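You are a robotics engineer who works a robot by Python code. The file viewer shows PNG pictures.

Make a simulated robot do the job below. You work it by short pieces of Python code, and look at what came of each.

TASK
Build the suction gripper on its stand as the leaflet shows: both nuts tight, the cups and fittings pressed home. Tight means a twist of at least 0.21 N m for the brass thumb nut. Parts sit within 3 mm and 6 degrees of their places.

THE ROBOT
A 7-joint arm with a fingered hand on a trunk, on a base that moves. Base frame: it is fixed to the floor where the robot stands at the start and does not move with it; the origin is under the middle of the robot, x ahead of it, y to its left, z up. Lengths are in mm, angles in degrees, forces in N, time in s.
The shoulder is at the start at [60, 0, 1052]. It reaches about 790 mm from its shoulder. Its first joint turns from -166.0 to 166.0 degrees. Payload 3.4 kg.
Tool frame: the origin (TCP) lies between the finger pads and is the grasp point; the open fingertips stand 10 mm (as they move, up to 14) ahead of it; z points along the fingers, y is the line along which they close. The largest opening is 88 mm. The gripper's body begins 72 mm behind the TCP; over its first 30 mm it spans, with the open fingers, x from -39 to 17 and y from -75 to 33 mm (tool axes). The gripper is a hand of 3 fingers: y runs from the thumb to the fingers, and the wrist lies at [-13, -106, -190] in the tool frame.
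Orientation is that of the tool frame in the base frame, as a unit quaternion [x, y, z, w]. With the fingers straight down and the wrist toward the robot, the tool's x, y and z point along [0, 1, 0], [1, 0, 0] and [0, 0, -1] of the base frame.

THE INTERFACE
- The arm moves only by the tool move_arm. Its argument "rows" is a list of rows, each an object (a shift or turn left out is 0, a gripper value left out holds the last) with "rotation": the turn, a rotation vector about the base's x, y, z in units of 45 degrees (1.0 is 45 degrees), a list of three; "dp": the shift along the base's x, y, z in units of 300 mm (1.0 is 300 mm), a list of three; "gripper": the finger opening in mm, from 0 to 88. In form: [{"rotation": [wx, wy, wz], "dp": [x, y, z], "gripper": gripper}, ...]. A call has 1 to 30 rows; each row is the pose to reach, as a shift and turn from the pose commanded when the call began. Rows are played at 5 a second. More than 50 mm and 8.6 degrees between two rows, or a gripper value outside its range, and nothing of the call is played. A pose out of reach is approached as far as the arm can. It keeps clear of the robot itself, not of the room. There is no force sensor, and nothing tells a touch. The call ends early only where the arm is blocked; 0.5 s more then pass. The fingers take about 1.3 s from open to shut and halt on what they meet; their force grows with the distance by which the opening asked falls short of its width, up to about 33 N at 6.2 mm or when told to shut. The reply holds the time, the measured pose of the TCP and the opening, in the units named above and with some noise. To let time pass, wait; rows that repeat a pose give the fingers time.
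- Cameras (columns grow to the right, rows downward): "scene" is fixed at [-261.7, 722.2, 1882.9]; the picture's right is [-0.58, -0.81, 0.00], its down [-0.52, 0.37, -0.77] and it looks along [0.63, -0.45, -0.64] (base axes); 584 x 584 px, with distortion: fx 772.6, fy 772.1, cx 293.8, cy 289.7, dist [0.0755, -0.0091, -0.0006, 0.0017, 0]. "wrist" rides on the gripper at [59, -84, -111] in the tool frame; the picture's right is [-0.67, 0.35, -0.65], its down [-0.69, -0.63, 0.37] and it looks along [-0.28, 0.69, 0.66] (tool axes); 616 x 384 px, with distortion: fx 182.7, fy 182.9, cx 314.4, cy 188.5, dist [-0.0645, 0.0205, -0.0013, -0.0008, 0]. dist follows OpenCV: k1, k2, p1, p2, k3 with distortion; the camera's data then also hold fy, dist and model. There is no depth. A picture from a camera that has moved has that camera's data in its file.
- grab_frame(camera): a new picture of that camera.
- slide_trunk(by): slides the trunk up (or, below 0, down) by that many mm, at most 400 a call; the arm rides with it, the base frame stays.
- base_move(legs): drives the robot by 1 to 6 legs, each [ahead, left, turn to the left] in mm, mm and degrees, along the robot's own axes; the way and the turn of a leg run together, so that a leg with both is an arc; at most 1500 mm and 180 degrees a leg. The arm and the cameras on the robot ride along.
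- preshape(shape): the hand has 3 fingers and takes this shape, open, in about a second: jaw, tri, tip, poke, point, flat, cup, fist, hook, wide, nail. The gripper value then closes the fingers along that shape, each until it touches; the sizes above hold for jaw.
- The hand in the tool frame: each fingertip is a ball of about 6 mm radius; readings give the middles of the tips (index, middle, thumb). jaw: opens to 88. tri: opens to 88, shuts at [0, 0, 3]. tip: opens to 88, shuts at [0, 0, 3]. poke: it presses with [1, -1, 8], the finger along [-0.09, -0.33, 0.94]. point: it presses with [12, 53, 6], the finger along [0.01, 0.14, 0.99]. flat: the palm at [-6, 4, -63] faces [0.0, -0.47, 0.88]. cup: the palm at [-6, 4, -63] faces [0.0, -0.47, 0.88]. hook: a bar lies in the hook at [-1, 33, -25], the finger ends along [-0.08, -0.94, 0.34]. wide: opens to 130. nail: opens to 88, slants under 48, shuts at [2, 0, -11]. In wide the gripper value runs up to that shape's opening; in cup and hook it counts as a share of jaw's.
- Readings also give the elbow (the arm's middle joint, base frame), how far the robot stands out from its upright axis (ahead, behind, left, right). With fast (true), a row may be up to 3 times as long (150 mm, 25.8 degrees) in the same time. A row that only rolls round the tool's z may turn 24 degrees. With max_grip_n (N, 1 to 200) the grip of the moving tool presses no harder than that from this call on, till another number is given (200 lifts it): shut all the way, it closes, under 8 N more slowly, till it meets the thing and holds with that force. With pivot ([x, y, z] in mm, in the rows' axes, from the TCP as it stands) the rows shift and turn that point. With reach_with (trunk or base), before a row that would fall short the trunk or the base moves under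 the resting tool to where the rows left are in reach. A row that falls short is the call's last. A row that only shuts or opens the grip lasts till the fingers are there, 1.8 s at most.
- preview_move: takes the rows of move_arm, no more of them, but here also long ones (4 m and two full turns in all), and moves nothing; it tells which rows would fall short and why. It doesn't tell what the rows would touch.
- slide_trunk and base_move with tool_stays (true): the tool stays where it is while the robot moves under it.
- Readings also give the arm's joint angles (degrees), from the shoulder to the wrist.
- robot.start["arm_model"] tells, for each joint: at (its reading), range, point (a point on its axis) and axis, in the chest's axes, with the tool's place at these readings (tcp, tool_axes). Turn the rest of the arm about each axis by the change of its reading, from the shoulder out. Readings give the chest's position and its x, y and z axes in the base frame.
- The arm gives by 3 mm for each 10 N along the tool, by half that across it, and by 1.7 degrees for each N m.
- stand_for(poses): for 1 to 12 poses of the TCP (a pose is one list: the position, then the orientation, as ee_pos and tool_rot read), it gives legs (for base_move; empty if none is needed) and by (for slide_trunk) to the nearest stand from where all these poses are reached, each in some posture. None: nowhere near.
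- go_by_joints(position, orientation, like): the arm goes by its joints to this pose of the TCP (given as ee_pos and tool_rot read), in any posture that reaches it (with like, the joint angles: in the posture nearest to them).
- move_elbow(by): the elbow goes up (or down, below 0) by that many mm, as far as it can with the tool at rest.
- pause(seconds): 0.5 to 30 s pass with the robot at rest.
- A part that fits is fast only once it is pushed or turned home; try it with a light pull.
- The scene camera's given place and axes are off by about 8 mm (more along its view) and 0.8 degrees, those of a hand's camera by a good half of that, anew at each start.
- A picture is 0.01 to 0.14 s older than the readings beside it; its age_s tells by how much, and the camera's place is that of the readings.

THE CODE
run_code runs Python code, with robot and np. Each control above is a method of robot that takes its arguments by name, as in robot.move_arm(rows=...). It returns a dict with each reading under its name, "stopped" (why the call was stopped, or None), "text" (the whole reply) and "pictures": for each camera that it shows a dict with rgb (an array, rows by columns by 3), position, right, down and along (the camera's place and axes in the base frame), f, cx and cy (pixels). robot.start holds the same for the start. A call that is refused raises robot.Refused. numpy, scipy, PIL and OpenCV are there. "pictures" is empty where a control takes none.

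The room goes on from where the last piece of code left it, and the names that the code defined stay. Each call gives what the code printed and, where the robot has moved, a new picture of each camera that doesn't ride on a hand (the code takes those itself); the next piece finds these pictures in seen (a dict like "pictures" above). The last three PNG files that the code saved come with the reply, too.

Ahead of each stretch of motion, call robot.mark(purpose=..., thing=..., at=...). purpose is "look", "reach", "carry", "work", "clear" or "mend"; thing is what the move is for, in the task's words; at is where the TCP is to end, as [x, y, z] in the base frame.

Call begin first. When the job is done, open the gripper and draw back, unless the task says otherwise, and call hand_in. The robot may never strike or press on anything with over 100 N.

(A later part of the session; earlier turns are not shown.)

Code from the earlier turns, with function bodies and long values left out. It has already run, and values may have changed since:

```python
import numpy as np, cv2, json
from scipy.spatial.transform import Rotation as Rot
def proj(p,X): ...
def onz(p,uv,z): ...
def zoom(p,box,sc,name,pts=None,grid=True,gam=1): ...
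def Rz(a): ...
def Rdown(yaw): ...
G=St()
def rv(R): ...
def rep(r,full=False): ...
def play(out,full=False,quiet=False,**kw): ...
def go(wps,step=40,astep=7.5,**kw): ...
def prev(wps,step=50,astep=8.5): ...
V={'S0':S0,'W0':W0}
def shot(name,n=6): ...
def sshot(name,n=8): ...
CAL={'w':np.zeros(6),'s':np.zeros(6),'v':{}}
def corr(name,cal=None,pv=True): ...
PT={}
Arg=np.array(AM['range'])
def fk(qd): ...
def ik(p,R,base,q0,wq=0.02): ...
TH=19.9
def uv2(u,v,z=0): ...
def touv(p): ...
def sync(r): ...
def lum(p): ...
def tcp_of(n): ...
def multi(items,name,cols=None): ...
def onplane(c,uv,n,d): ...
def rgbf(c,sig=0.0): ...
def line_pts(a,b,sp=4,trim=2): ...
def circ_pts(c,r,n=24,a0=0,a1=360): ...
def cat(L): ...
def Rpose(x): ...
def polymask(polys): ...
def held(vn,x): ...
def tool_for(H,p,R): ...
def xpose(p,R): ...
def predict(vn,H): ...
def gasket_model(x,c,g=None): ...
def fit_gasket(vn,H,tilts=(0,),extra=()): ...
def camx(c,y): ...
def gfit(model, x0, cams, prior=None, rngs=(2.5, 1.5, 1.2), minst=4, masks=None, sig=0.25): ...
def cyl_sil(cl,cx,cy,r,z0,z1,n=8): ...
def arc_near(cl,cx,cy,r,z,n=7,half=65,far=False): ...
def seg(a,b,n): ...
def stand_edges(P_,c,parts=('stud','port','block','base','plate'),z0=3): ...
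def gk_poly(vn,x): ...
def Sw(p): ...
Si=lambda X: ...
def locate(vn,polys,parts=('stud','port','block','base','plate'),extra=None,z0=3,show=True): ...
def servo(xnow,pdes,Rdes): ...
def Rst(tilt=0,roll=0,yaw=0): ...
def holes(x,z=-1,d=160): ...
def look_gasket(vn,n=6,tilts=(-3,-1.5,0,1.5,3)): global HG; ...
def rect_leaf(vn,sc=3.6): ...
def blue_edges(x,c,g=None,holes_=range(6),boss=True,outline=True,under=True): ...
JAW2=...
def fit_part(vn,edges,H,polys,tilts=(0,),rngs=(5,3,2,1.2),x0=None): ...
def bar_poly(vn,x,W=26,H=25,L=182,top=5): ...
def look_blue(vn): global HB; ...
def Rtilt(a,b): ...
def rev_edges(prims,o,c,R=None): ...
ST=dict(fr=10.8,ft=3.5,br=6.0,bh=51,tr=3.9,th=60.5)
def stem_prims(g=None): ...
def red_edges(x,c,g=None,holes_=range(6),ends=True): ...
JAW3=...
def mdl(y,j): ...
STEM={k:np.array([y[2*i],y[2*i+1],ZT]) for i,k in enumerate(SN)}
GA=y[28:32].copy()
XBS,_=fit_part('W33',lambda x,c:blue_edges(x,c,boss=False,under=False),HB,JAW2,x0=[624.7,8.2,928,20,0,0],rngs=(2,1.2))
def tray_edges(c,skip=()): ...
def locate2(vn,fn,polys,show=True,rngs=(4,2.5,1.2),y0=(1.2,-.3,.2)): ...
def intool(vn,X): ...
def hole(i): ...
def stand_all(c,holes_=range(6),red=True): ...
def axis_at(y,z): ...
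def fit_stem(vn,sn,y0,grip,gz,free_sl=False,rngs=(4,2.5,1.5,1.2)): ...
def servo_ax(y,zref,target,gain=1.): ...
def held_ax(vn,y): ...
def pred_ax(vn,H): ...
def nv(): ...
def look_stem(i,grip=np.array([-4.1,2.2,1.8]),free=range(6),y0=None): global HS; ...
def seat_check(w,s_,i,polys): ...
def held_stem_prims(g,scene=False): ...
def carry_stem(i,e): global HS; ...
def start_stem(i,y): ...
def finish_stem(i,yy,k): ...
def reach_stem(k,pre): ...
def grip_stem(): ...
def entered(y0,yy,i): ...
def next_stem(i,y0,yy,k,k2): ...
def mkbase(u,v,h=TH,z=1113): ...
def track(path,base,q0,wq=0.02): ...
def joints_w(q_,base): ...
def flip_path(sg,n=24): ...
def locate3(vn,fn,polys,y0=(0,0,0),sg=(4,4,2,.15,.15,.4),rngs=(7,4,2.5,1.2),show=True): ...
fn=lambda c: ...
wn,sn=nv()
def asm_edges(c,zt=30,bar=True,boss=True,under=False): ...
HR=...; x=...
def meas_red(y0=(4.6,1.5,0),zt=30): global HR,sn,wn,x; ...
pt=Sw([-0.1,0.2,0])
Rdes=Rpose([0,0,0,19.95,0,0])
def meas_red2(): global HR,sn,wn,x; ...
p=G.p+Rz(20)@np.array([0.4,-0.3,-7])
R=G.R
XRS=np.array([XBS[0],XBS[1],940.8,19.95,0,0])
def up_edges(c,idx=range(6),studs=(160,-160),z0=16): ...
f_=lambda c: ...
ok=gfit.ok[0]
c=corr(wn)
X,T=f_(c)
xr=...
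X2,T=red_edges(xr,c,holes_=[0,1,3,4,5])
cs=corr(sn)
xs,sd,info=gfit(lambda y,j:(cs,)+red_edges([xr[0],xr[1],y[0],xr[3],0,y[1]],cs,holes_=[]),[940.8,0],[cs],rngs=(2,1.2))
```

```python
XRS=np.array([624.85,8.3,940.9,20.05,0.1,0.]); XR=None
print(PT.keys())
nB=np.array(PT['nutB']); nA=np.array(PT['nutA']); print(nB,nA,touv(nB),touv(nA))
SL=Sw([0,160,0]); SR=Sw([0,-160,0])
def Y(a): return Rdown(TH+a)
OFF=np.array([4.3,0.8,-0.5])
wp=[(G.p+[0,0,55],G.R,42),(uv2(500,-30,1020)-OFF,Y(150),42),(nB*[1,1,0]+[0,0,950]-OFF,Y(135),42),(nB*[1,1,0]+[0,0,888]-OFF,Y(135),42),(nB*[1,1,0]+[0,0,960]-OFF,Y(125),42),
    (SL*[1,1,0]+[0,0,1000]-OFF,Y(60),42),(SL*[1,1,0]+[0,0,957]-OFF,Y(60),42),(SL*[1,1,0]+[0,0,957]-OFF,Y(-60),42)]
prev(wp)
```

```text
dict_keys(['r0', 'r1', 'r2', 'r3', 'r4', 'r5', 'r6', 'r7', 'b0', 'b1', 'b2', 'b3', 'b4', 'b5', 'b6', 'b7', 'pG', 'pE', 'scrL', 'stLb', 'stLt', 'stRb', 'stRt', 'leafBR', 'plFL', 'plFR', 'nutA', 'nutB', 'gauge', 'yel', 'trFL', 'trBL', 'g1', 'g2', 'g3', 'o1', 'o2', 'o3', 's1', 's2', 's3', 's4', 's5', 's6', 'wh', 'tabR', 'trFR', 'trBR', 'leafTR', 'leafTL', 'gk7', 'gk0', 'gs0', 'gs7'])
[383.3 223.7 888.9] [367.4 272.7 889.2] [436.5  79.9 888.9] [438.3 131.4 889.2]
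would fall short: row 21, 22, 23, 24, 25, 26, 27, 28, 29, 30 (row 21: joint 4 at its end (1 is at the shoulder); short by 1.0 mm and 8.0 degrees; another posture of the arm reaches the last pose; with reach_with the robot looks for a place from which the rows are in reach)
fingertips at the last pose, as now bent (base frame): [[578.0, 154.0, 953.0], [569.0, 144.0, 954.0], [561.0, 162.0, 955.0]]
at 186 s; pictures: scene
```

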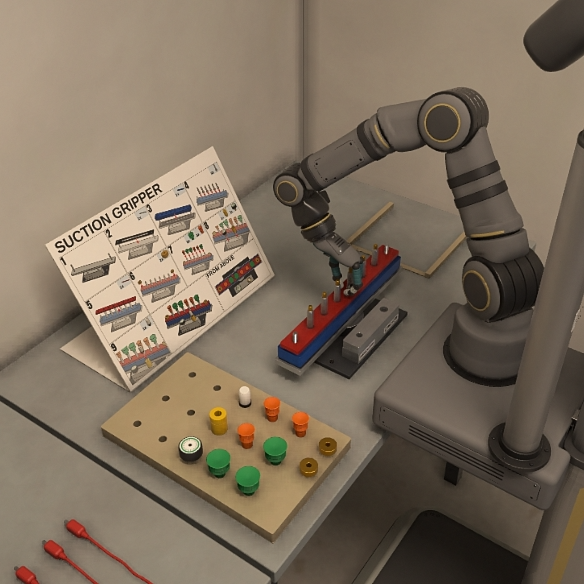

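```python
print(Arg)
b0=(286.5,-101.5,20.2,1112.3)
q=np.array(G.last['joints']) if 'joints' in G.last else None
print(G.last.keys())
a,b,c_,d_=fk(np.array([22.6,46.8,30.2,67.5,-18.2,107.9,-173.1])); print(a,c_,d_)
def wristd(p,R,base):
    sh=np.array([base[0],base[1],base[3]])+Rz(base[2])@[60,0,0]
    return np.linalg.norm(p+R@[-13,-106,-190]-sh)
poses={'nutB135':(nB,135),'nutA100':(nA,100),'nutA60':(nA,60),'SL+60':(SL*[1,1,0]+[0,0,957],60),'SL0':(SL*[1,1,0]+[0,0,957],0),'SL30':(SL*[1,1,0]+[0,0,957],25),'SL-60':(SL*[1,1,0]+[0,0,957],-60),'SR60':(SR*[1,1,0]+[0,0,957],60),'SR-30':(SR*[1,1,0]+[0,0,957],-30),'SR-60':(SR*[1,1,0]+[0,0,957],-60),
 'g2_30':(np.array(PT['g2']),30),'o3_30':(np.array(PT['o3']),30),'o3_0':(np.array(PT['o3']),0),'g1_30':(np.array(PT['g1']),30),'ga':(GA,60),'cup2':(hole(2)+[0,0,85],0),'cup5':(hole(5)+[0,0,85],0),'portL':(Sw([-64.4,45.1,30]),75),'portR':(Sw([-64.4,-45.1,60]),75)}
for u,v in [(235,-193),(180,-193),(140,-193),(100,-193),(100,-150),(60,-150)]:
    B=mkbase(u,v); print(u,v,{k:int(wristd(np.array(p[:3]),Y(a),B)) for k,(p,a) in poses.items()})
```

```text
[[-164.  164.]
 [ -84.  118.]
 [-147.  147.]
 [   2.  147.]
 [-164.  164.]
 [-115.  115.]
 [-172.  172.]]
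dict_keys(['stopped', 'text', 't', 'ee_pos', 'tool_rot', 'width', 'shape', 'fingertips', 'joint angles', 'elbow', "joints allow a turn about the tool's z of", 'trunk travel left (down, up)', 'robot x, y, heading', 'stands out', 'chest position', 'chest axes', 'pictures'])
[ 459.8  -54.8 -103.2] [[  60.8   -1.  -153.2]
 [  61.    -1.2    0.3]
 [ 113.6  -23.1   53.7]
 [ 261.7  -66.2  156.7]
 [ 366.7  -67.   154.7]
 [ 565.4  -43.4   87. ]
 [ 523.4  -43.    31. ]] [[-0.   0.  -1. ]
 [ 0.4  0.9  0. ]
 [ 0.7 -0.3  0.7]
 [ 0.   0.9  0.4]
 [ 0.9  0.1 -0.3]
 [-0.1  1.   0.1]
 [-0.6  0.  -0.8]]
235 -193 {'nutB135': 308, 'nutA100': 284, 'nutA60': 250, 'SL+60': 259, 'SL0': 234, 'SL30': 226, 'SL-60': 329, 'SR60': 372, 'SR-30': 239, 'SR-60': 249, 'g2_30': 384, 'o3_30': 232, 'o3_0': 270, 'g1_30': 362, 'ga': 414, 'cup2': 209, 'cup5': 250, 'portL': 227, 'portR': 273}
180 -193 {'nutB135': 350, 'nutA100': 321, 'nutA60': 277, 'SL+60': 313, 'SL0': 280, 'SL30': 276, 'SL-60': 369, 'SR60': 412, 'SR-30': 286, 'SR-60': 301, 'g2_30': 412, 'o3_30': 264, 'o3_0': 294, 'g1_30': 382, 'ga': 453, 'cup2': 260, 'cup5': 294, 'portL': 280, 'portR': 318}
140 -193 {'nutB135': 383, 'nutA100': 350, 'nutA60': 301, 'SL+60': 353, 'SL0': 315, 'SL30': 314, 'SL-60': 401, 'SR60': 442, 'SR-30': 321, 'SR-60': 339, 'g2_30': 435, 'o3_30': 291, 'o3_0': 316, 'g1_30': 401, 'ga': 482, 'cup2': 298, 'cup5': 328, 'portL': 319, 'portR': 353}
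100 -193 {'nutB135': 417, 'nutA100': 382, 'nutA60': 328, 'SL+60': 392, 'SL0': 352, 'SL30': 352, 'SL-60': 434, 'SR60': 474, 'SR-30': 358, 'SR-60': 378, 'g2_30': 460, 'o3_30': 321, 'o3_0': 341, 'g1_30': 423, 'ga': 514, 'cup2': 336, 'cup5': 363, 'portL': 358, 'portR': 389}
100 -150 {'nutB135': 397, 'nutA100': 359, 'nutA60': 300, 'SL+60': 389, 'SL0': 338, 'SL30': 344, 'SL-60': 413, 'SR60': 500, 'SR-30': 376, 'SR-60': 390, 'g2_30': 429, 'o3_30': 296, 'o3_0': 311, 'g1_30': 389, 'ga': 489, 'cup2': 339, 'cup5': 381, 'portL': 369, 'portR': 408}
60 -150 {'nutB135': 434, 'nutA100': 394, 'nutA60': 333, 'SL+60': 429, 'SL0': 376, 'SL30': 383, 'SL-60': 449, 'SR60': 532, 'SR-30': 412, 'SR-60': 427, 'g2_30': 459, 'o3_30': 330, 'o3_0': 341, 'g1_30': 416, 'ga': 523, 'cup2': 377, 'cup5': 416, 'portL': 407, 'portR': 443}
at 186 s; pictures: none, as the robot has not moved
```

```python
q0=np.array(G.last['joint angles']); print(q0, G.last['trunk travel left (down, up)'])
for u,v,z in [(130,-193,1113),(100,-193,1113)]:
    B=mkbase(u,v,20.2,z); q=q0.copy()
    print('base',u,v)
    seq=[('start',G.p+[0,0,55]-Rz(20.2)@[235-u,0,0],180),('mid',uv2(480,-30,1020),150),('nBh',nB+[0,0,60],135),('nB',nB,135),('up',nB+[0,0,100],110),('SL60',SL*[1,1,0]+[0,0,990],60),('SL30',SL*[1,1,0]+[0,0,957],25),('SL0',SL*[1,1,0]+[0,0,957],0),('SL-60',SL*[1,1,0]+[0,0,957],-60),('SL0',SL*[1,1,0]+[0,0,1020],0),('nAh',nA+[0,0,80],70),('nA',nA,70),
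       ('mid',uv2(520,-150,1020),60),('SR60',SR*[1,1,0]+[0,0,957],60),('SR0',SR*[1,1,0]+[0,0,957],0),('SR-30',SR*[1,1,0]+[0,0,957],-30),('SR-60',SR*[1,1,0]+[0,0,957],-60),('cup2',hole(2)+[0,0,100],0),('o3',np.array(PT['o3']),0),('g2',np.array(PT['g2']),0),('ga',GA,60),('portL',Sw([-64.4,45.1,30]),75),('portR',Sw([-64.4,-45.1,60]),75)]
    for nme,p,a in seq:
        q,e=ik(np.array(p[:3]),Y(a),B,q); print(nme,np.round(q).astype(int),round(e,1))
```

```text
[  28.5   29.6   34.   106.3  -11.9   85.1 -167.6] [-586.0, 4.0]
base 130 -193
start [  39   26   46  104  -12   95 -166] 0.0
mid [  23   29   50  101    9   81 -126] 0.0
nBh [   8   35   48  109   14   53 -108] 0.0
nB [   5   44   43  109   10   46 -111] 0.0
up [ 16  19  51 119  32  44 -99] 0.0
SL60 [ 24  18  36 115  36  31 -81] 0.0
SL30 [ -8  13   9 126  38   5 -45] 0.0
SL0 [ -1  15  25 126 105 -21 -89] 0.0
SL-60 [-15  30  23 103 126 -67 -53] 0.0
SL0 [   0    5   26  123  136  -25 -119] 0.0
nAh [  25   33   77  127  119  -17 -155] 0.0
nA [  19   55   69  128   70  -26 -123] 0.0
mid [  71  109  119  134   90  -90 -172] 35.2
SR60 [  69   43   43   91   11   57 -100] 0.0
SR0 [ 65  21  36 120  34  14 -66] 0.0
SR-30 [  72   22   53  124   98  -19 -102] 0.0
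SR-60 [ 59  25  50 120 100 -44 -74] 0.0
cup2 [ -62   -5  -61  129  164  -17 -166] 0.0
o3 [-101   34  -53  126  157  -12 -100] 0.0
g2 [-74  48 -24  84 154 -34 -99] 0.0
ga [-67  60 -44  77  84  39 -71] 0.0
portL [ -39   31  -57  125   73   68 -139] 0.0
portR [ -24   32  -59  117   64   78 -142] 0.0
base 100 -193
start [  39   26   46  104  -12   95 -166] 0.0
mid [  20   35   47   93    6   84 -125] 0.0
nBh [   7   40   46  102   11   57 -108] 0.0
nB [   4   48   42  101    7   50 -110] 0.0
up [ 14  24  49 113  26  46 -96] 0.0
SL60 [ 21  24  33 107  31  32 -76] 0.0
SL30 [ -9  18   6 119  32   8 -41] 0.0
SL0 [  4  20  29 119 106 -23 -94] 0.0
SL-60 [-12  35  25  96 123 -69 -56] 0.0
SL0 [  13   12   38  116  130  -28 -117] 0.0
nAh [  25   42   77  122  115  -23 -158] 0.0
nA [  18   55   66  122   79  -22 -133] 0.0
mid [  71  101  115  129   90  -83 -172] 41.2
SR60 [ 62  47  39  83  11  59 -98] 0.0
SR0 [ 54  24  27 113  32  15 -60] 0.0
SR-30 [ -5  21 -29 117  27   8 -15] 0.0
SR-60 [-41  43 -66 112  28  22  28] 0.0
cup2 [-50   6 -52 122  15  18 -13] 0.0
o3 [-102   44  -60  121   31   12   28] 0.0
g2 [-89  66 -58  78  31  36  43] 0.0
ga [-42  56  -8  67  44  28 -54] 0.0
portL [  -3   24  -17  118   58   54 -128] 0.0
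portR [   6   25  -22  110   50   67 -131] 0.0
at 186 s; pictures: none, as the robot has not moved
```

```python
def seqtest(u,v,z,show=True):
    B=mkbase(u,v,20.2,z); q=q0.copy(); out=[]
    seq=[('start',G.p+[0,0,55]-Rz(20.2)@[235-u,0,0],180),('mid',uv2(480,-30,1020),150),('nBh',nB+[0,0,60],135),('nB',nB,135),('up',nB+[0,0,100],110),('SL60',SL*[1,1,0]+[0,0,990],60),('SL30',SL*[1,1,0]+[0,0,957],25),('SL0',SL*[1,1,0]+[0,0,957],0),('SL-60',SL*[1,1,0]+[0,0,957],-60),('SL0',SL*[1,1,0]+[0,0,1020],0),('nAh',nA+[0,0,80],70),('nA',nA,70),
       ('mid',uv2(520,-150,1020),60),('SR60',SR*[1,1,0]+[0,0,957],60),('SR0',SR*[1,1,0]+[0,0,957],0),('SR-30',SR*[1,1,0]+[0,0,957],-30),('SR-60',SR*[1,1,0]+[0,0,957],-60),('cup2',hole(2)+[0,0,100],0),('o3',np.array(PT['o3']),0),('g2',np.array(PT['g2']),0),('ga',GA,60),('portL',Sw([-64.4,45.1,30]),75),('portR',Sw([-64.4,-45.1,60]),75)]
    pp,aa=None,None
    for nme,p,a in seq:
        p=np.array(p[:3],float)
        for t in ([1] if pp is None else [.25,.5,.75,1]):
            q,e=ik(p if pp is None else pp+(p-pp)*t,Y(a if pp is None else aa+(a-aa)*t),B,q,0.05)
        pp,aa=p,a; out.append(f'{nme}{np.round(q).astype(int).tolist()}'+('' if e<1 else f'!!{e:.0f}'))
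    print('base',u,v,z); print('  '.join(out))
seqtest(120,-193,950); seqtest(80,-193,900); seqtest(120,-193,1020)
```

```text
base 120 -193 950
start[47, 10, 53, 90, -4, 115, -172]!!20  mid[33, 31, 73, 77, 5, 106, -108]  nBh[25, 29, 73, 94, 10, 76, -92]  nB[23, 34, 69, 101, 6, 67, -94]  up[48, 12, 86, 100, 25, 69, -80]  SL60[53, 13, 69, 96, 18, 55, -55]  SL30[59, -7, 72, 110, 22, 37, -24]  SL0[70, -25, 79, 110, 24, 40, 3]  SL-60[91, -55, 86, 88, 23, 76, 61]  SL0[66, -22, 73, 100, 16, 50, 7]  nAh[22, -10, 60, 111, 37, 46, -49]  nA[20, 2, 64, 120, 30, 28, -49]  mid[33, -11, 20, 107, 40, 75, -81]  SR60[44, 26, 11, 75, 32, 84, -99]  SR0[39, 3, 7, 104, 27, 43, -46]  SR-30[35, -1, 12, 109, -8, 35, 12]  SR-60[29, 3, 15, 104, -36, 51, 64]  cup2[13, -10, 11, 105, 3, 48, -3]  o3[4, 1, 55, 117, -42, 46, 77]  g2[-28, 40, 45, 74, -65, 69, 83]  ga[-4, 57, 70, 66, -54, 51, 4]  portL[81, 70, 111, 112, -41, 71, -39]  portR[89, 67, 110, 101, -33, 82, -54]
base 80 -193 900
start[78, 7, 84, 88, -3, 115, -172]!!46  mid[21, 38, 71, 56, 0, 115, -102]!!11  nBh[17, 35, 70, 76, 4, 88, -86]  nB[19, 38, 69, 85, 2, 79, -90]  up[29, 22, 74, 82, 14, 78, -71]  SL60[35, 22, 57, 75, 7, 65, -46]  SL30[31, 8, 50, 93, -1, 45, -8]  SL0[21, 7, 46, 93, -25, 50, 34]  SL-60[-10, 27, 32, 68, -51, 95, 98]  SL0[12, 7, 37, 80, -21, 61, 29]  nAh[3, 1, 43, 95, 21, 53, -39]  nA[3, 4, 43, 108, 24, 39, -45]  mid[24, 0, 14, 88, 35, 80, -72]  SR60[38, 36, 9, 50, 32, 94, -88]  SR0[30, 10, 2, 87, 21, 51, -37]  SR-30[20, 6, -1, 92, -8, 46, 13]  SR-60[10, 11, -3, 86, -30, 60, 57]  cup2[5, 0, 5, 85, 0, 57, 0]  o3[-16, 4, 31, 104, -37, 51, 65]  g2[-38, 41, 28, 55, -51, 71, 67]  ga[-18, 57, 54, 38, -36, 61, -13]  portL[76, 49, 100, 95, -19, 71, -54]  portR[80, 49, 97, 83, -16, 84, -64]
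base 120 -193 1020
start[39, 18, 47, 95, -7, 110, -170]  mid[28, 26, 59, 89, 10, 95, -119]  nBh[17, 28, 59, 102, 14, 67, -101]  nB[14, 35, 55, 105, 9, 58, -103]  up[29, 10, 64, 110, 31, 60, -91]  SL60[36, 12, 48, 105, 27, 45, -66]  SL30[25, 4, 42, 118, 7, 22, -14]  SL0[13, 4, 37, 118, -36, 29, 52]  SL-60[-9, 23, 31, 96, -50, 78, 116]  SL0[4, -2, 28, 111, -22, 38, 38]  nAh[-18, 0, 26, 119, 32, 31, -50]  nA[-15, 10, 29, 125, 42, 16, -65]  mid[9, -8, -1, 118, 39, 62, -87]  SR60[29, 29, -10, 83, 43, 78, -111]  SR0[17, 8, -16, 112, 40, 33, -60]  SR-30[0, 5, -24, 117, -7, 22, 13]  SR-60[-13, 9, -29, 112, -36, 38, 70]  cup2[-31, -9, -29, 116, -9, 35, 7]  o3[-47, 8, 4, 122, -53, 36, 91]  g2[-51, 37, 8, 80, -47, 51, 83]  ga[-11, 51, 47, 72, -35, 34, -3]  portL[85, 57, 95, 119, -28, 54, -56]  portR[93, 59, 96, 109, -25, 68, -66]
at 186 s; pictures: none, as the robot has not moved
```

```python
robot.mark(purpose='clear',thing='red clamp bar',at=list(G.p+[0,0,60]))
play([(G.p+[0,0,6],G.R,24),(G.p+[0,0,25],G.R,34),(G.p+[0,0,48],G.R,42),(G.p+[0,0,62],G.R,42)],max_grip_n=200)
robot.mark(purpose='reach',thing='brass thumb nut',at=list(nB))
r=robot.base_move(legs=[[-115,0,0]]); G.last=r; print(r['text'])
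```

```text
t 187.1 pos [ 620.9    9.5 1021.8] err [-1.8  1.8  0.3] rerr [0.21, -0.41, 0.07] w 41.2 stop None
t: 188.6
ee_pos: [513.2, -31.7, 1021.7]
tool_rot: [0.818, -0.575, 0.008, -0.008]
width: 41.1
shape: jaw
fingertips: [[4.6, 26.7, 4.5], [-9.6, 27.0, 3.4], [0.5, -27.3, 1.9]]
joint angles: [30.3, 21.8, 36.0, 103.6, -8.1, 94.4, -169.9]
elbow: [356.7, -125.6, 1343.4]
trunk travel left (down, up): [-585.0, 5.0]
robot x, y, heading: [179.7, -140.1, 19.9]
stands out: [509.0, 261.0, 281.0, 281.0]
chest position: [175.4, -143.3, 1111.4]
chest axes: [[0.9399, 0.3415, 0.0006], [-0.3415, 0.9399, -0.0005], [-0.0007, 0.0002, 1.0]]
at 189 s; pictures: scene
```

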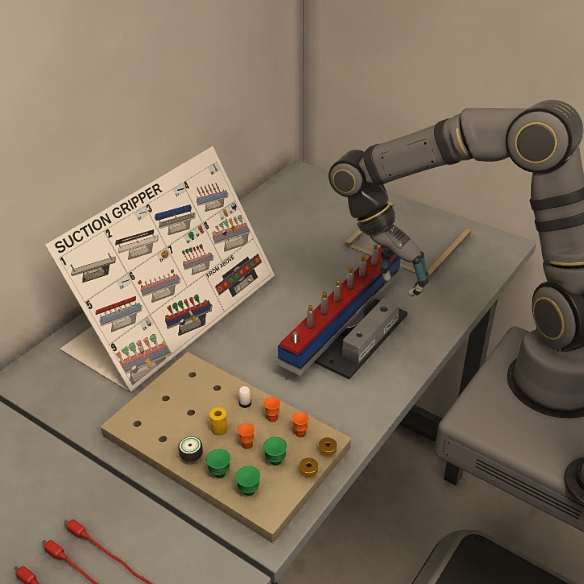

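```python
sync(r)
OFF=np.array([3.5,1.0,0])
pn=np.array([383.0,224.3,1075])-OFF
prev([(pn,Y(135),42)])
go([(pn,Y(135),42)],step=40,astep=7,full=True)
r=robot.slide_trunk(by=-135); G.last=r; G.p=G.p+[0,0,-135]; rep(r,True)
wn,sn=nv(); shot(wn); sshot(sn); print(wn)
c=corr(wn)
X=np.vstack([circ_pts(nB,13.5,20)[0],circ_pts(nA,13.5,20)[0]])
zoom(c,(0,0,616,384),2,'a.png',pts=proj(c,X))
```

```text
every row is in reach
fingertips at the last pose, as now bent (base frame): [[353.0, 231.0, 1071.0], [359.0, 244.0, 1072.0], [405.0, 212.0, 1073.0]]
t 190.8 pos [ 377.1  223.5 1075.8] err [-2.4  0.2  0.8] rerr [-0.1, -0.06, -0.06] w 41.1 stop None
  J [5.9, 19.1, 44.7, 98.6, 24.3, 74.1, -105.3] elb [334.1, -73.0, 1352.4] base [179.8, -140.1, 19.9] chest [175.6, -142.8, 1111.4] tips [[4.6, 26.7, 4.5], [-9.6, 27.0, 3.4], [0.5, -27.3, 1.9]]
t 192.8 pos [378.  224.  942.9] err [-1.5  0.7  2.9] rerr [-0.04, -0.16, -0.06] w 41.1 stop None
  J [6.4, 19.4, 45.3, 98.5, 23.9, 73.9, -105.2] elb [334.5, -73.3, 1216.9] base [179.8, -140.1, 19.9] chest [177.2, -143.2, 979.1] tips [[4.6, 26.7, 4.5], [-9.6, 27.0, 3.4], [0.5, -27.3, 1.9]]
W72
at 193 s; pictures: scene, a.png
```

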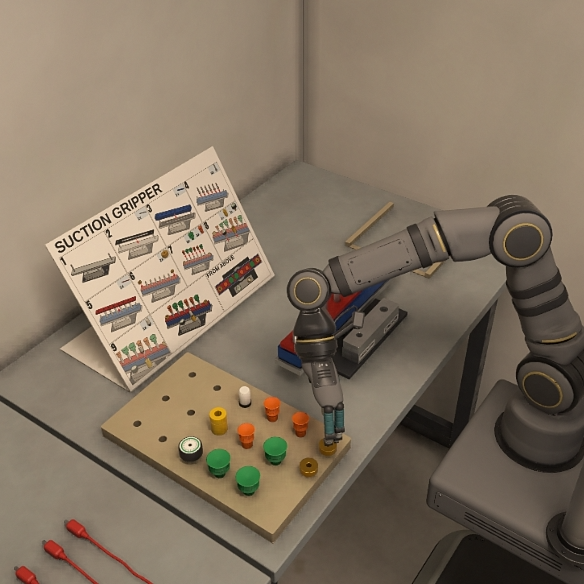

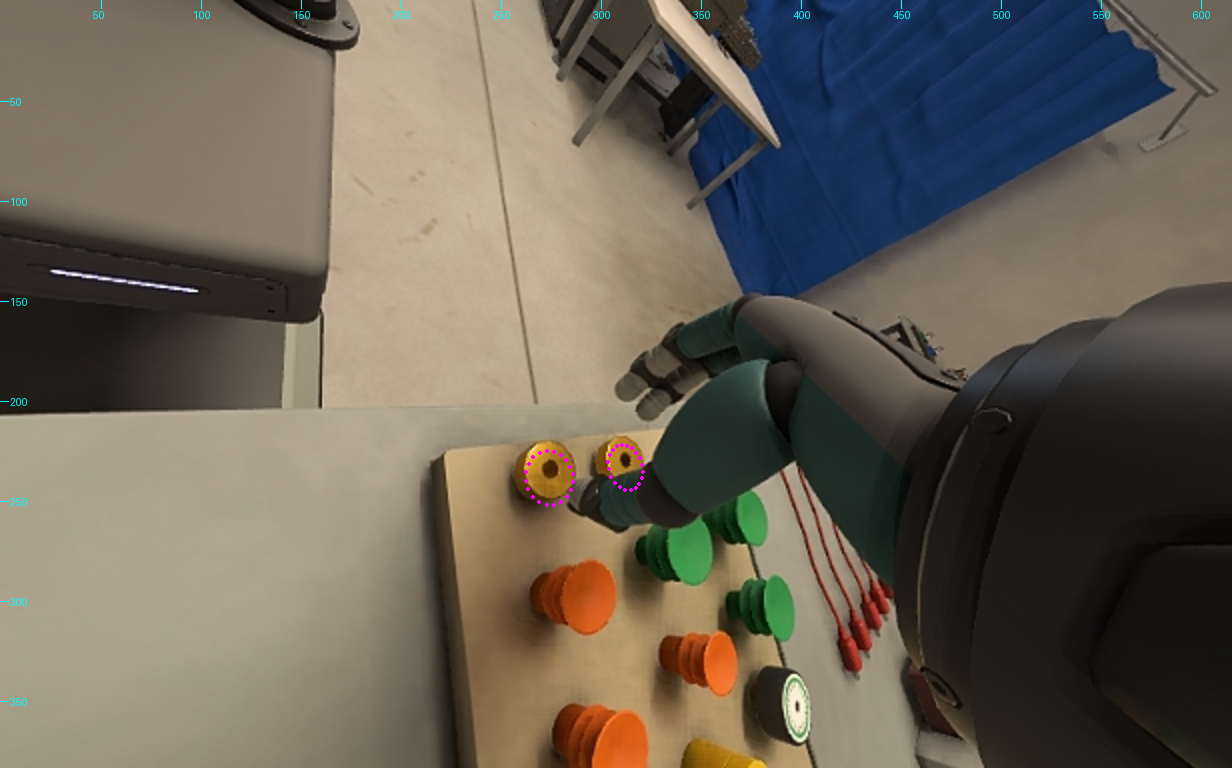

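```python
multi([(V[wn],(245,205,335,265),10,None,.8),(V[wn],(255,250,410,384),5,None,.8)],'a.png',1)
print(STEM); print([k for k in V.keys()])
multi([(V['S61'],(170,375,350,505),7,None,.8)],'b.png',1)
```

```text
{'s1': array([615.1, 452.5, 872.1]), 's2': array([560.4, 432.4, 872.1]), 's3': array([639.3, 386.6, 872.1]), 's4': array([584.7, 366.4, 872.1]), 's5': array([663.4, 320.6, 872.1]), 's6': array([608.6, 300.5, 872.1])}
['S0', 'W0', 'W1', 'S1', 'W2', 'S2', 'W3', 'S3', 'W4', 'S4', 'W5', 'S5', 'Wtool', 'W6', 'S6', 'W7', 'W8', 'W9', 'W10', 'S10', 'W11', 'S11', 'W12', 'W13', 'W14', 'W15', 'W16', 'W17', 'W18', 'S18', 'W19', 'W20', 'S20', 'W21', 'W22', 'W23', 'W24', 'W25', 'W26', 'S26', 'W27', 'W28', 'W29', 'W30', 'W31', 'W32', 'W33', 'W34', 'S34', 'W35', 'W36', 'W37', 'S37', 'W38', 'S38', 'W40', 'S40', 'W41', 'S41', 'W42', 'W43', 'S43', 'W44', 'W45', 'W46', 'S46', 'W47', 'S47', 'W48', 'W49', 'S49', 'W50', 'S50', 'W51', 'W52', 'S52', 'W53', 'S53', 'W54', 'W55', 'S55', 'W56', 'S56', 'W57', 'W58', 'S58', 'W59', 'S59', 'W60', 'S60', 'W61', 'S61', 'W62', 'W63', 'W64', 'W65', 'W66', 'S66', 'W67', 'S67', 'W68', 'S68', 'W69', 'W70', 'S70', 'W71', 'S71', 'W72', 'S72']
at 193 s; pictures: a.png, b.png
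```

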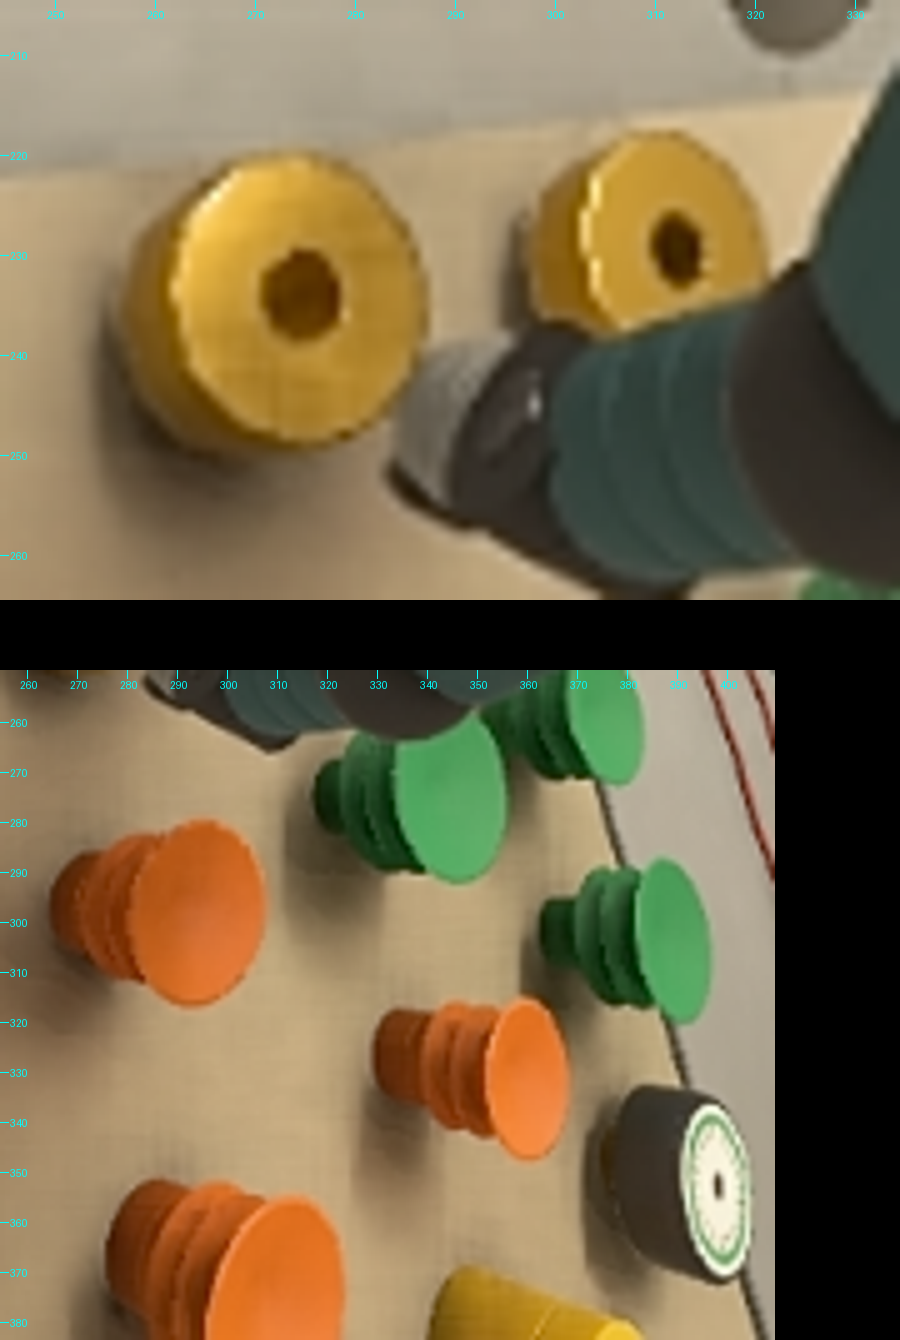

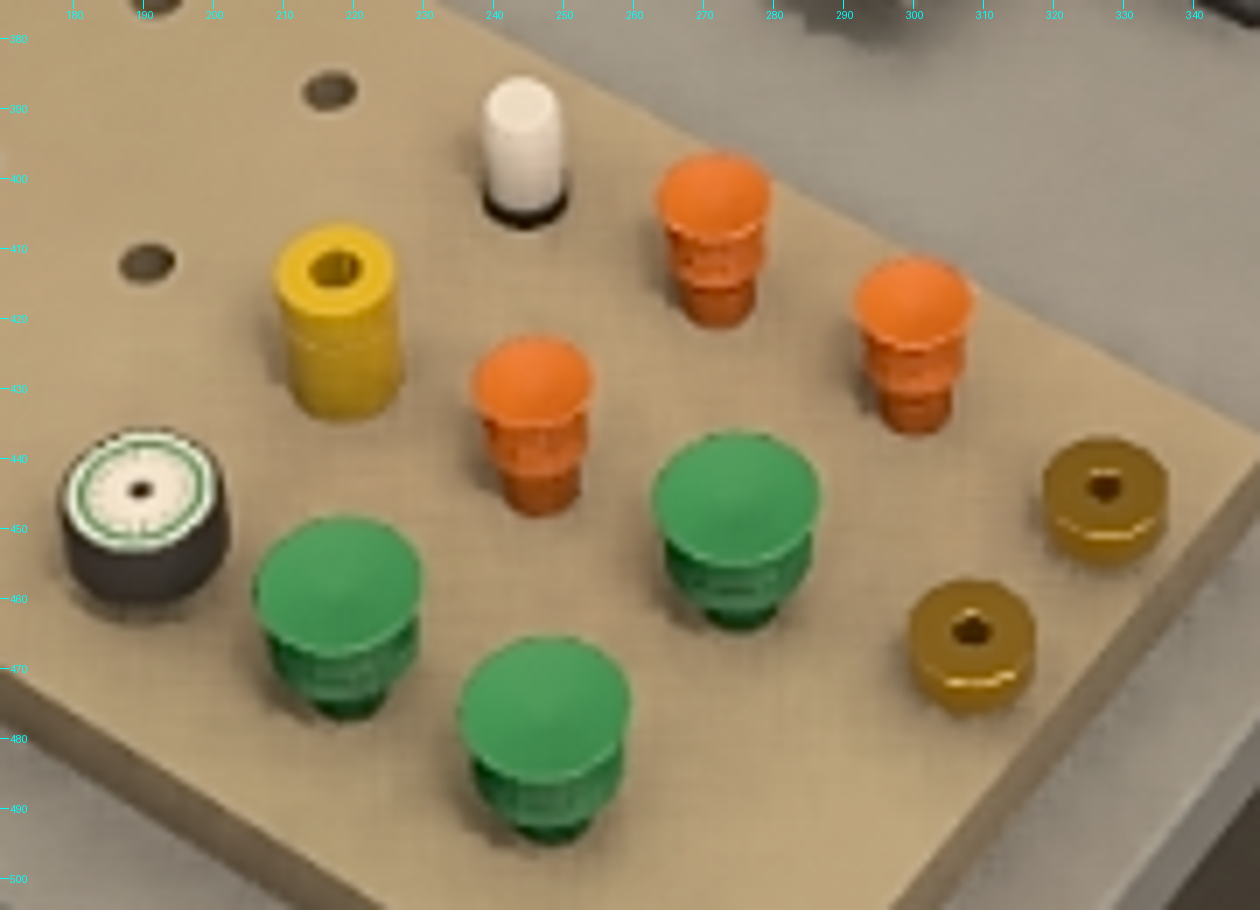

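```python
names=['nutA','nutB','g1','g2','g3','o1','o2','o3','wh']
M_=polymask(JAW2)
for k in V:
    if k[0]=='W' and k!='Wtool':
        c=corr(k); s=''
        for n in names:
            P=np.array(PT[n][:3]); d=(P-c['position']); u,v=proj(c,P[None])[0]
            if d@c['along']>30 and 10<u<605 and 10<v<375 and np.linalg.norm(d)<330 and abs(np.degrees(np.arccos(d@c['along']/np.linalg.norm(d))))<62 and not M_[int(v),int(u)]: s+=f' {n}({np.linalg.norm(d):.0f})'
        if s: print(k,k in CAL['v'],s)
print(M_.shape,M_.dtype,M_[200,500],M_[10,10]); print({n:np.round(PT[n],1).tolist() for n in names})
```

```text
Traceback (most recent call last):
  File "code105", line 8, in <module>
    if d@c['along']>30 and 10<u<605 and 10<v<375 and np.linalg.norm(d)<330 and abs(np.degrees(np.arccos(d@c['along']/np.linalg.norm(d))))<62 and not M_[int(v),int(u)]: s+=f' {n}({np.linalg.norm(d):.0f})'
                                                                                                                                                     ~~^^^^^^^^^^^^^^^
TypeError: 'function' object is not subscriptable
at 193 s; pictures: none, as the robot has not moved
```

```python
for k in V:
    if k[0]=='W' and k!='Wtool':
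        c=corr(k); s=''
        for n in names:
            P=np.array(PT[n][:3]); d=(P-c['position']); uvp=proj(c,P[None]); u,v=uvp[0]
            if d@c['along']>30 and 10<u<605 and 10<v<375 and np.linalg.norm(d)<300 and abs(np.degrees(np.arccos(d@c['along']/np.linalg.norm(d))))<62 and M_(uvp)[0]: s+=f' {n}({np.linalg.norm(d):.0f})'
        if s: print(k,k in CAL['v'],s)
print(M_(np.array([[500.,200],[10,10]]))); print({n:np.round(PT[n],1).tolist() for n in names})
```

```text
W34 True  wh(181)
W35 True  wh(134)
W36 False  wh(135)
W37 False  o1(165) wh(176)
W48 True  wh(178)
W53 True  wh(296)
W55 True  wh(275)
W56 True  wh(270)
W58 True  o2(228) wh(250)
W59 True  o2(216) wh(239)
W60 False  o2(272) wh(291)
W72 False  nutB(193) g1(278) g2(293) g3(223) o1(240) o3(178)
[False  True]
{'nutA': [367.4, 272.7, 889.2], 'nutB': [383.3, 223.7, 888.9], 'g1': [390.0, 370.1, 910.0], 'g2': [445.3, 390.3, 909.2], 'g3': [415.0, 304.5, 908.8], 'o1': [469.2, 324.1, 910.4], 'o2': [493.1, 258.3, 910.3], 'o3': [440.6, 237.4, 907.8], 'wh': [548.6, 278.6, 906.4]}
at 193 s; pictures: none, as the robot has not moved
```

```python
nm=['nutA','nutB','g1','g2','g3','o1','o2','o3']
def unpack(z):
    P={n:z[2*i:2*i+2] for i,n in enumerate(nm)}; k=16
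    g=dict(zip(['nr','nz','nh','nb','gr','gz','or','oz','gn','on'],z[k:k+10])); return P,g,z[k+10:]
def parts_edges(c,P,g,skip=(),base=True):
    E=[]
    for n in P:
        if n in skip: continue
        o=[P[n][0],P[n][1],0]
        if n[0]=='n': E.append(rev_edges([('far',g['nr'],g['nz'],95,14),('circ',g['nh'],g['nz'],10),('near',g['nr'],g['nb'],70,9)],o,c))
        else:
            t=n[0]; pr=[('circ',g[t+'r'],g[t+'z'],24)]
            if base: pr.append(('near',g[t+'n'],872.1,70,9))
            E.append(rev_edges(pr,o,c))
    if GA is not None and 'ga' not in skip: E.append(rev_edges([('circ',GA[3],0,24)],GA[:3],c))
    return cat(E)
z0=np.concatenate([np.concatenate([PT[n][:2] for n in nm]),[14,889,4,878,19.5,909.5,14.5,909.5,9,9],[4,0,0,0,0,0]])
cs=corr('S61'); cw=corr('W72',pv=False)
# coarse offset from the nut hole
d=onz(cw,[274.6,234],889)-nB; print(d); z0[-6:-4]=-d[:2]
def model(z,j):
    P,g,y=unpack(z); c=[cs,camx(cw,y)][j]; return (c,)+parts_edges(c,P,g)
sg=np.concatenate([np.full(16,2.),[2,3,1,3,2,3,2,3,2,2],[4,4,1.5,.12,.12,.3]])
z,sd,info=gfit(model,z0,[cs,camx(cw,z0[-6:])],prior=lambda z:(z-z0)/sg,masks=[None,polymask(JAW3)],rngs=(3,2,1.2))
P,g,y=unpack(z)
with np.printoptions(precision=2): print(P,{k:round(v,2) for k,v in g.items()},y,info,sd[16:])
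CAL['v']['W72']=y
multi([(model(z,1)[0],(245,205,425,384),5,proj(model(z,1)[0],model(z,1)[1]),.8),(cs,(170,375,350,505),5,proj(cs,model(z,0)[1]),.8)],'a.png',2)
print('tcp-cmd',tcp_of('W72')[0]-G.p)
```

```text
[-4.1 -0.8  0.1]
{'nutA': array([367.68, 272.68]), 'nutB': array([383.67, 223.44]), 'g1': array([390.71, 370.18]), 'g2': array([445.65, 390.31]), 'g3': array([415.08, 304.27]), 'o1': array([469.68, 324.25]), 'o2': array([494.  , 258.34]), 'o3': array([439.4 , 238.29])} {'nr': np.float64(14.66), 'nz': np.float64(888.17), 'nh': np.float64(4.14), 'nb': np.float64(877.18), 'gr': np.float64(19.02), 'gz': np.float64(909.21), 'or': np.float64(13.9), 'oz': np.float64(909.31), 'gn': np.float64(8.77), 'on': np.float64(8.89)} [ 4.51  0.57 -1.07 -0.09 -0.05  0.05] [(282, 0.1), (215, 0.11)] [0.1  0.23 0.09 0.31 0.05 0.12 0.04 0.13 0.09 0.08 0.3  0.22 0.33 0.06 0.07 0.05]
tcp-cmd [2.3 0.3 0.7]
at 193 s; pictures: a.png
```

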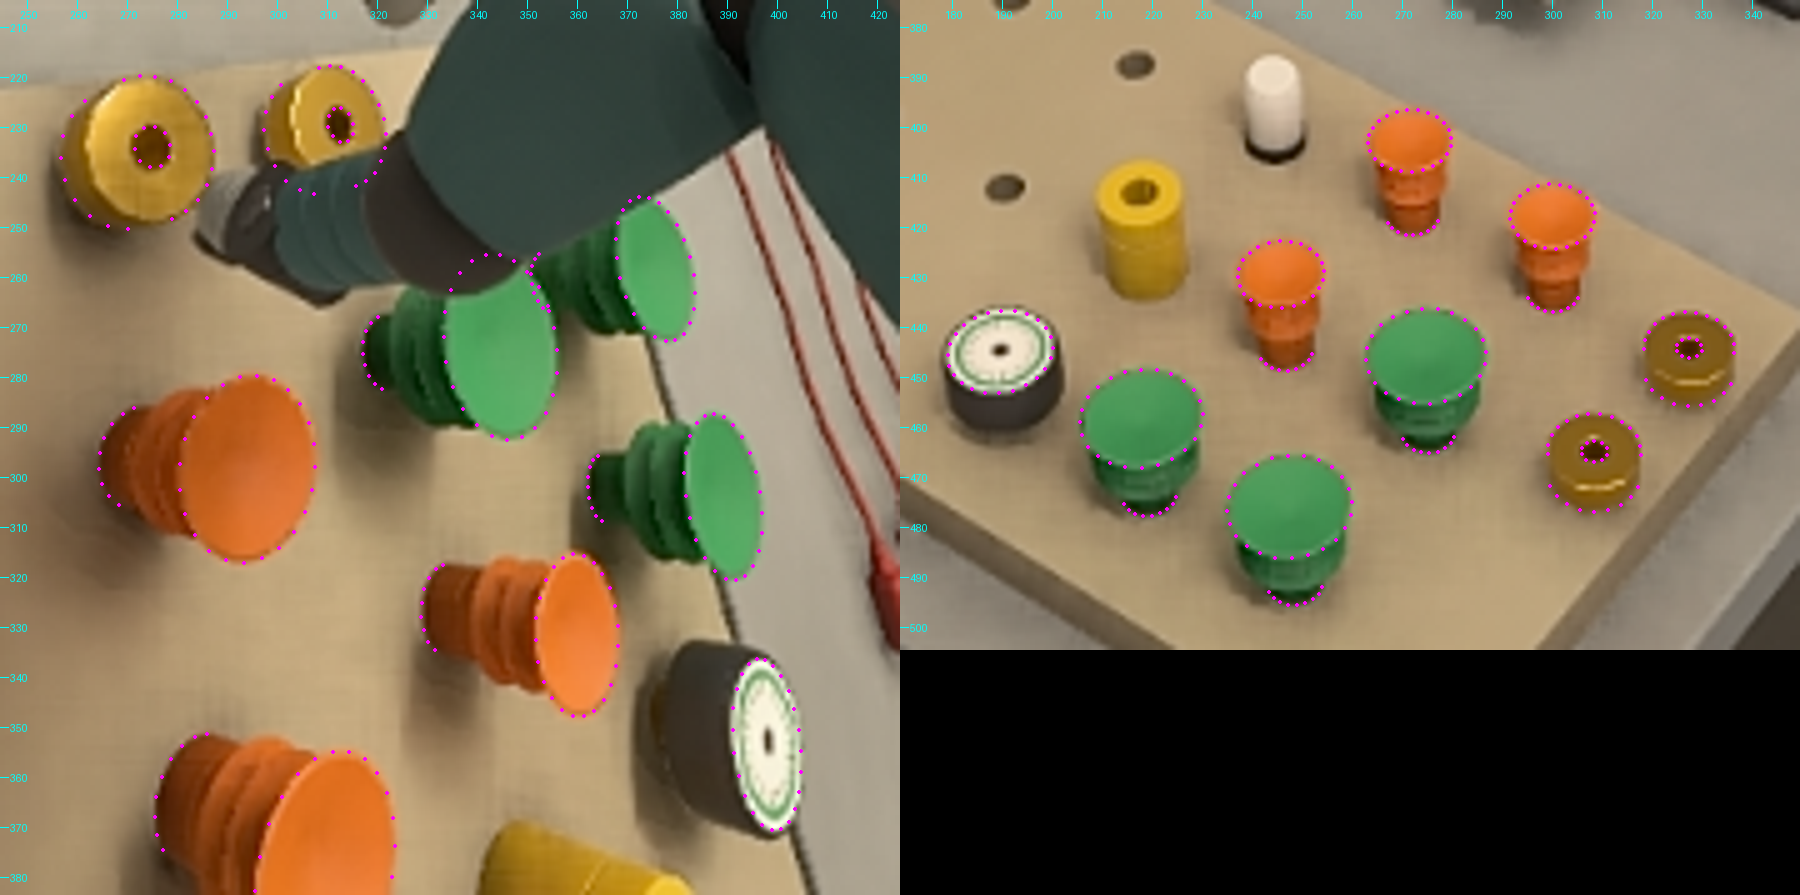

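```python
PP={k:np.array(v) for k,v in P.items()}; GG=dict(g)
NUT_T=np.array([-1.5,0.3,0])   # nut axis in the tool frame
tp,tR=tcp_of('W72')
tgt=np.array([*PP['nutB'],886.0])-G.R@NUT_T
p=G.p+(tgt-tp); print(p-G.p)
play([(p+[0,0,35],G.R,42),(p+[0,0,15],G.R,42),(p+[0,0,4],G.R,42),(p,G.R,42)])
def loc_tray(y0,skip=(),polys=None,sg=(2,2,1.5,.12,.12,.3),rngs=(3.5,2,1.2),extra=None):
    global wn,sn
    wn,sn=nv(); shot(wn); print(wn)
    f_=(lambda c:parts_edges(c,PP,GG,skip)) if extra is None else (lambda c:cat([parts_edges(c,PP,GG,skip),extra(c)]))
    y=locate3(wn,f_,JAW3 if polys is None else polys,y0=y0,sg=sg,rngs=rngs); ok=gfit.ok[0]; c=corr(wn)
    zoom(c,(200,130,460,384),4,'a.png',pts=proj(c,f_(c)[0][ok]),gam=.8); return y
y=loc_tray((4.2,0.5,-1))
print(intool(wn,[*PP['nutB'],888.2]))
```

```text
[  1.5  -1.7 -54.7]
t 194.0 pos [379.2 221.7 887.5] err [-1.8  0.1  2.2] rerr [0.06, -0.1, -0.06] w 41.1 stop None
W73
loc W73 [ 6.35  0.76 -0.7  -0.05 -0.03  0.13] [0.14 0.09 0.13 0.03 0.05 0.03] [(167, 0.16)] tcp-cmd [ 2.94 -0.4  -0.28] [-0.01 -0.06  0.2 ]
[-1.9  1.2 -3.2]
at 194 s; pictures: scene, a.png
```

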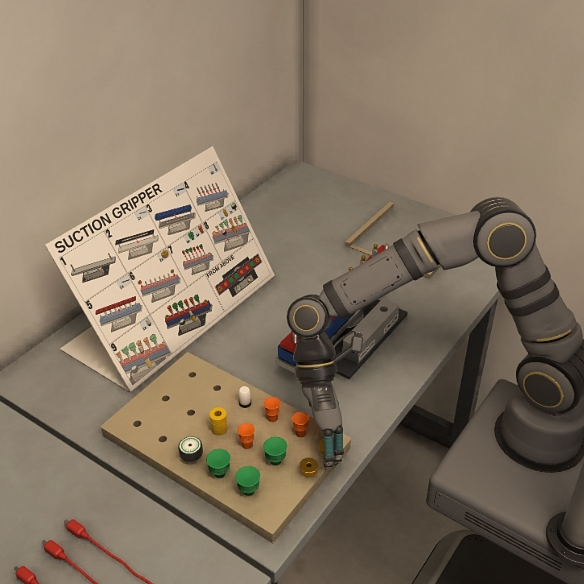

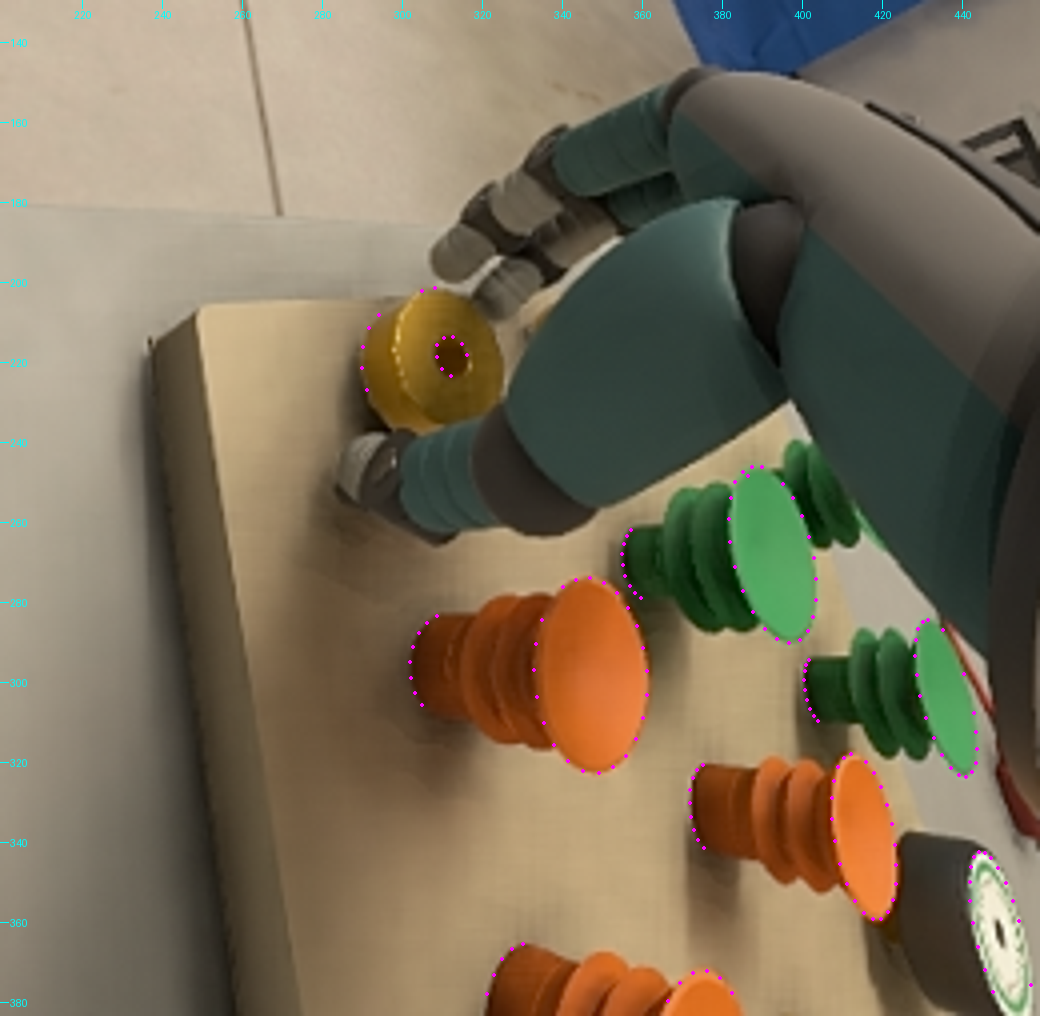

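```python
p=G.p.copy(); R=G.R
play([(p,R,0),(p,R,0),(p,R,0)],max_grip_n=12,full=True)
robot.mark(purpose='carry',thing='brass thumb nut',at=[SL[0],SL[1],975])
play([(p+[0,0,4],R,0),(p+[0,0,14],R,0),(p+[0,0,32],R,0),(p+[0,0,55],R,0)],full=True)
NG=dict(r=GG['nr'],h=GG['nh'],hb=-11.0,H=16.1)
def nut_edges(x,c):
    R=Rot.from_rotvec(np.radians([x[3],x[4],0])).as_matrix()
    return rev_edges([('far',NG['r'],0,95,20),('circ',NG['h'],0,14),('near',NG['r'],NG['hb'],75,13),('cyl',NG['r']+.2,-9,-2,4),('near',NG['r']-.3,0,50,9)],x[:3],c,R)
def fit_nut(vn,x0,polys=JAW3,sg=(2,2,2,2,2),rngs=(3,2,1.2),pic='b.png'):
    c=corr(vn); x0=np.array(x0,float)
    x,sd,info=gfit(lambda y,j:(c,)+nut_edges(y,c),x0,[c],prior=lambda y:(y-x0)/np.array(sg),masks=[polymask(polys)],rngs=rngs)
    ok=gfit.ok[0]; tp,tR=tcp_of(vn); ax=Rot.from_rotvec(np.radians([x[3],x[4],0])).as_matrix()[:,2]
    with np.printoptions(precision=2): print('nut',x,sd,info,'in tool',intool(vn,x[:3]),np.degrees(tR.T@ax)[:2])
    u,v=proj(c,x[None,:3])[0]
    if pic: zoom(c,(int(u)-45,int(v)-40,int(u)+35,int(v)+40),9,pic,pts=proj(c,nut_edges(x,c)[0][ok]),gam=.7)
    return x
y=loc_tray((5,0.5,-1),skip=('nutB',))
tp,tR=tcp_of(wn)
xn=fit_nut(wn,list(tp+tR@[-1.9,1,-3.2])+[0,0])
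```

```text
t 195.8 pos [379.4 222.  887.4] err [-1.6  0.4  2.1] rerr [0.06, -0.1, -0.06] w 21.5 stop None
  J [5.4, 24.7, 43.8, 103.5, 21.7, 65.5, -108.8] elb [357.9, -67.7, 1206.7] base [179.8, -140.1, 19.9] chest [176.8, -141.7, 980.0] tips [[5.7, 16.1, 3.1], [-9.9, 16.5, 2.6], [0.2, -18.8, 2.1]]
t 197.2 pos [379.7 221.9 942.1] err [-1.3  0.3  1.8] rerr [0.18, -0.29, -0.06] w 21.4 stop None
  J [7.0, 19.1, 45.4, 99.0, 24.0, 73.9, -105.7] elb [333.8, -77.4, 1218.7] base [179.8, -140.1, 19.9] chest [176.7, -141.7, 980.0] tips [[4.6, 15.9, 3.1], [-8.5, 16.2, 3.1], [0.2, -18.8, 2.1]]
W74
loc W74 [ 5.35 -0.4  -0.94 -0.02 -0.1   0.13] [0.19 0.11 0.25 0.04 0.05 0.03] [(184, 0.12)] tcp-cmd [ 2.26 -0.6  -0.11] [ 0.08 -0.21  0.11]
nut [382.59 223.16 943.29   2.11  -0.27] [0.39 0.52 0.74 0.64 0.94] [(32, 0.2)] in tool [-1.63  1.54 -3.1 ] [ 1.87 -0.8 ]
at 197 s; pictures: scene, a.png, b.png
```

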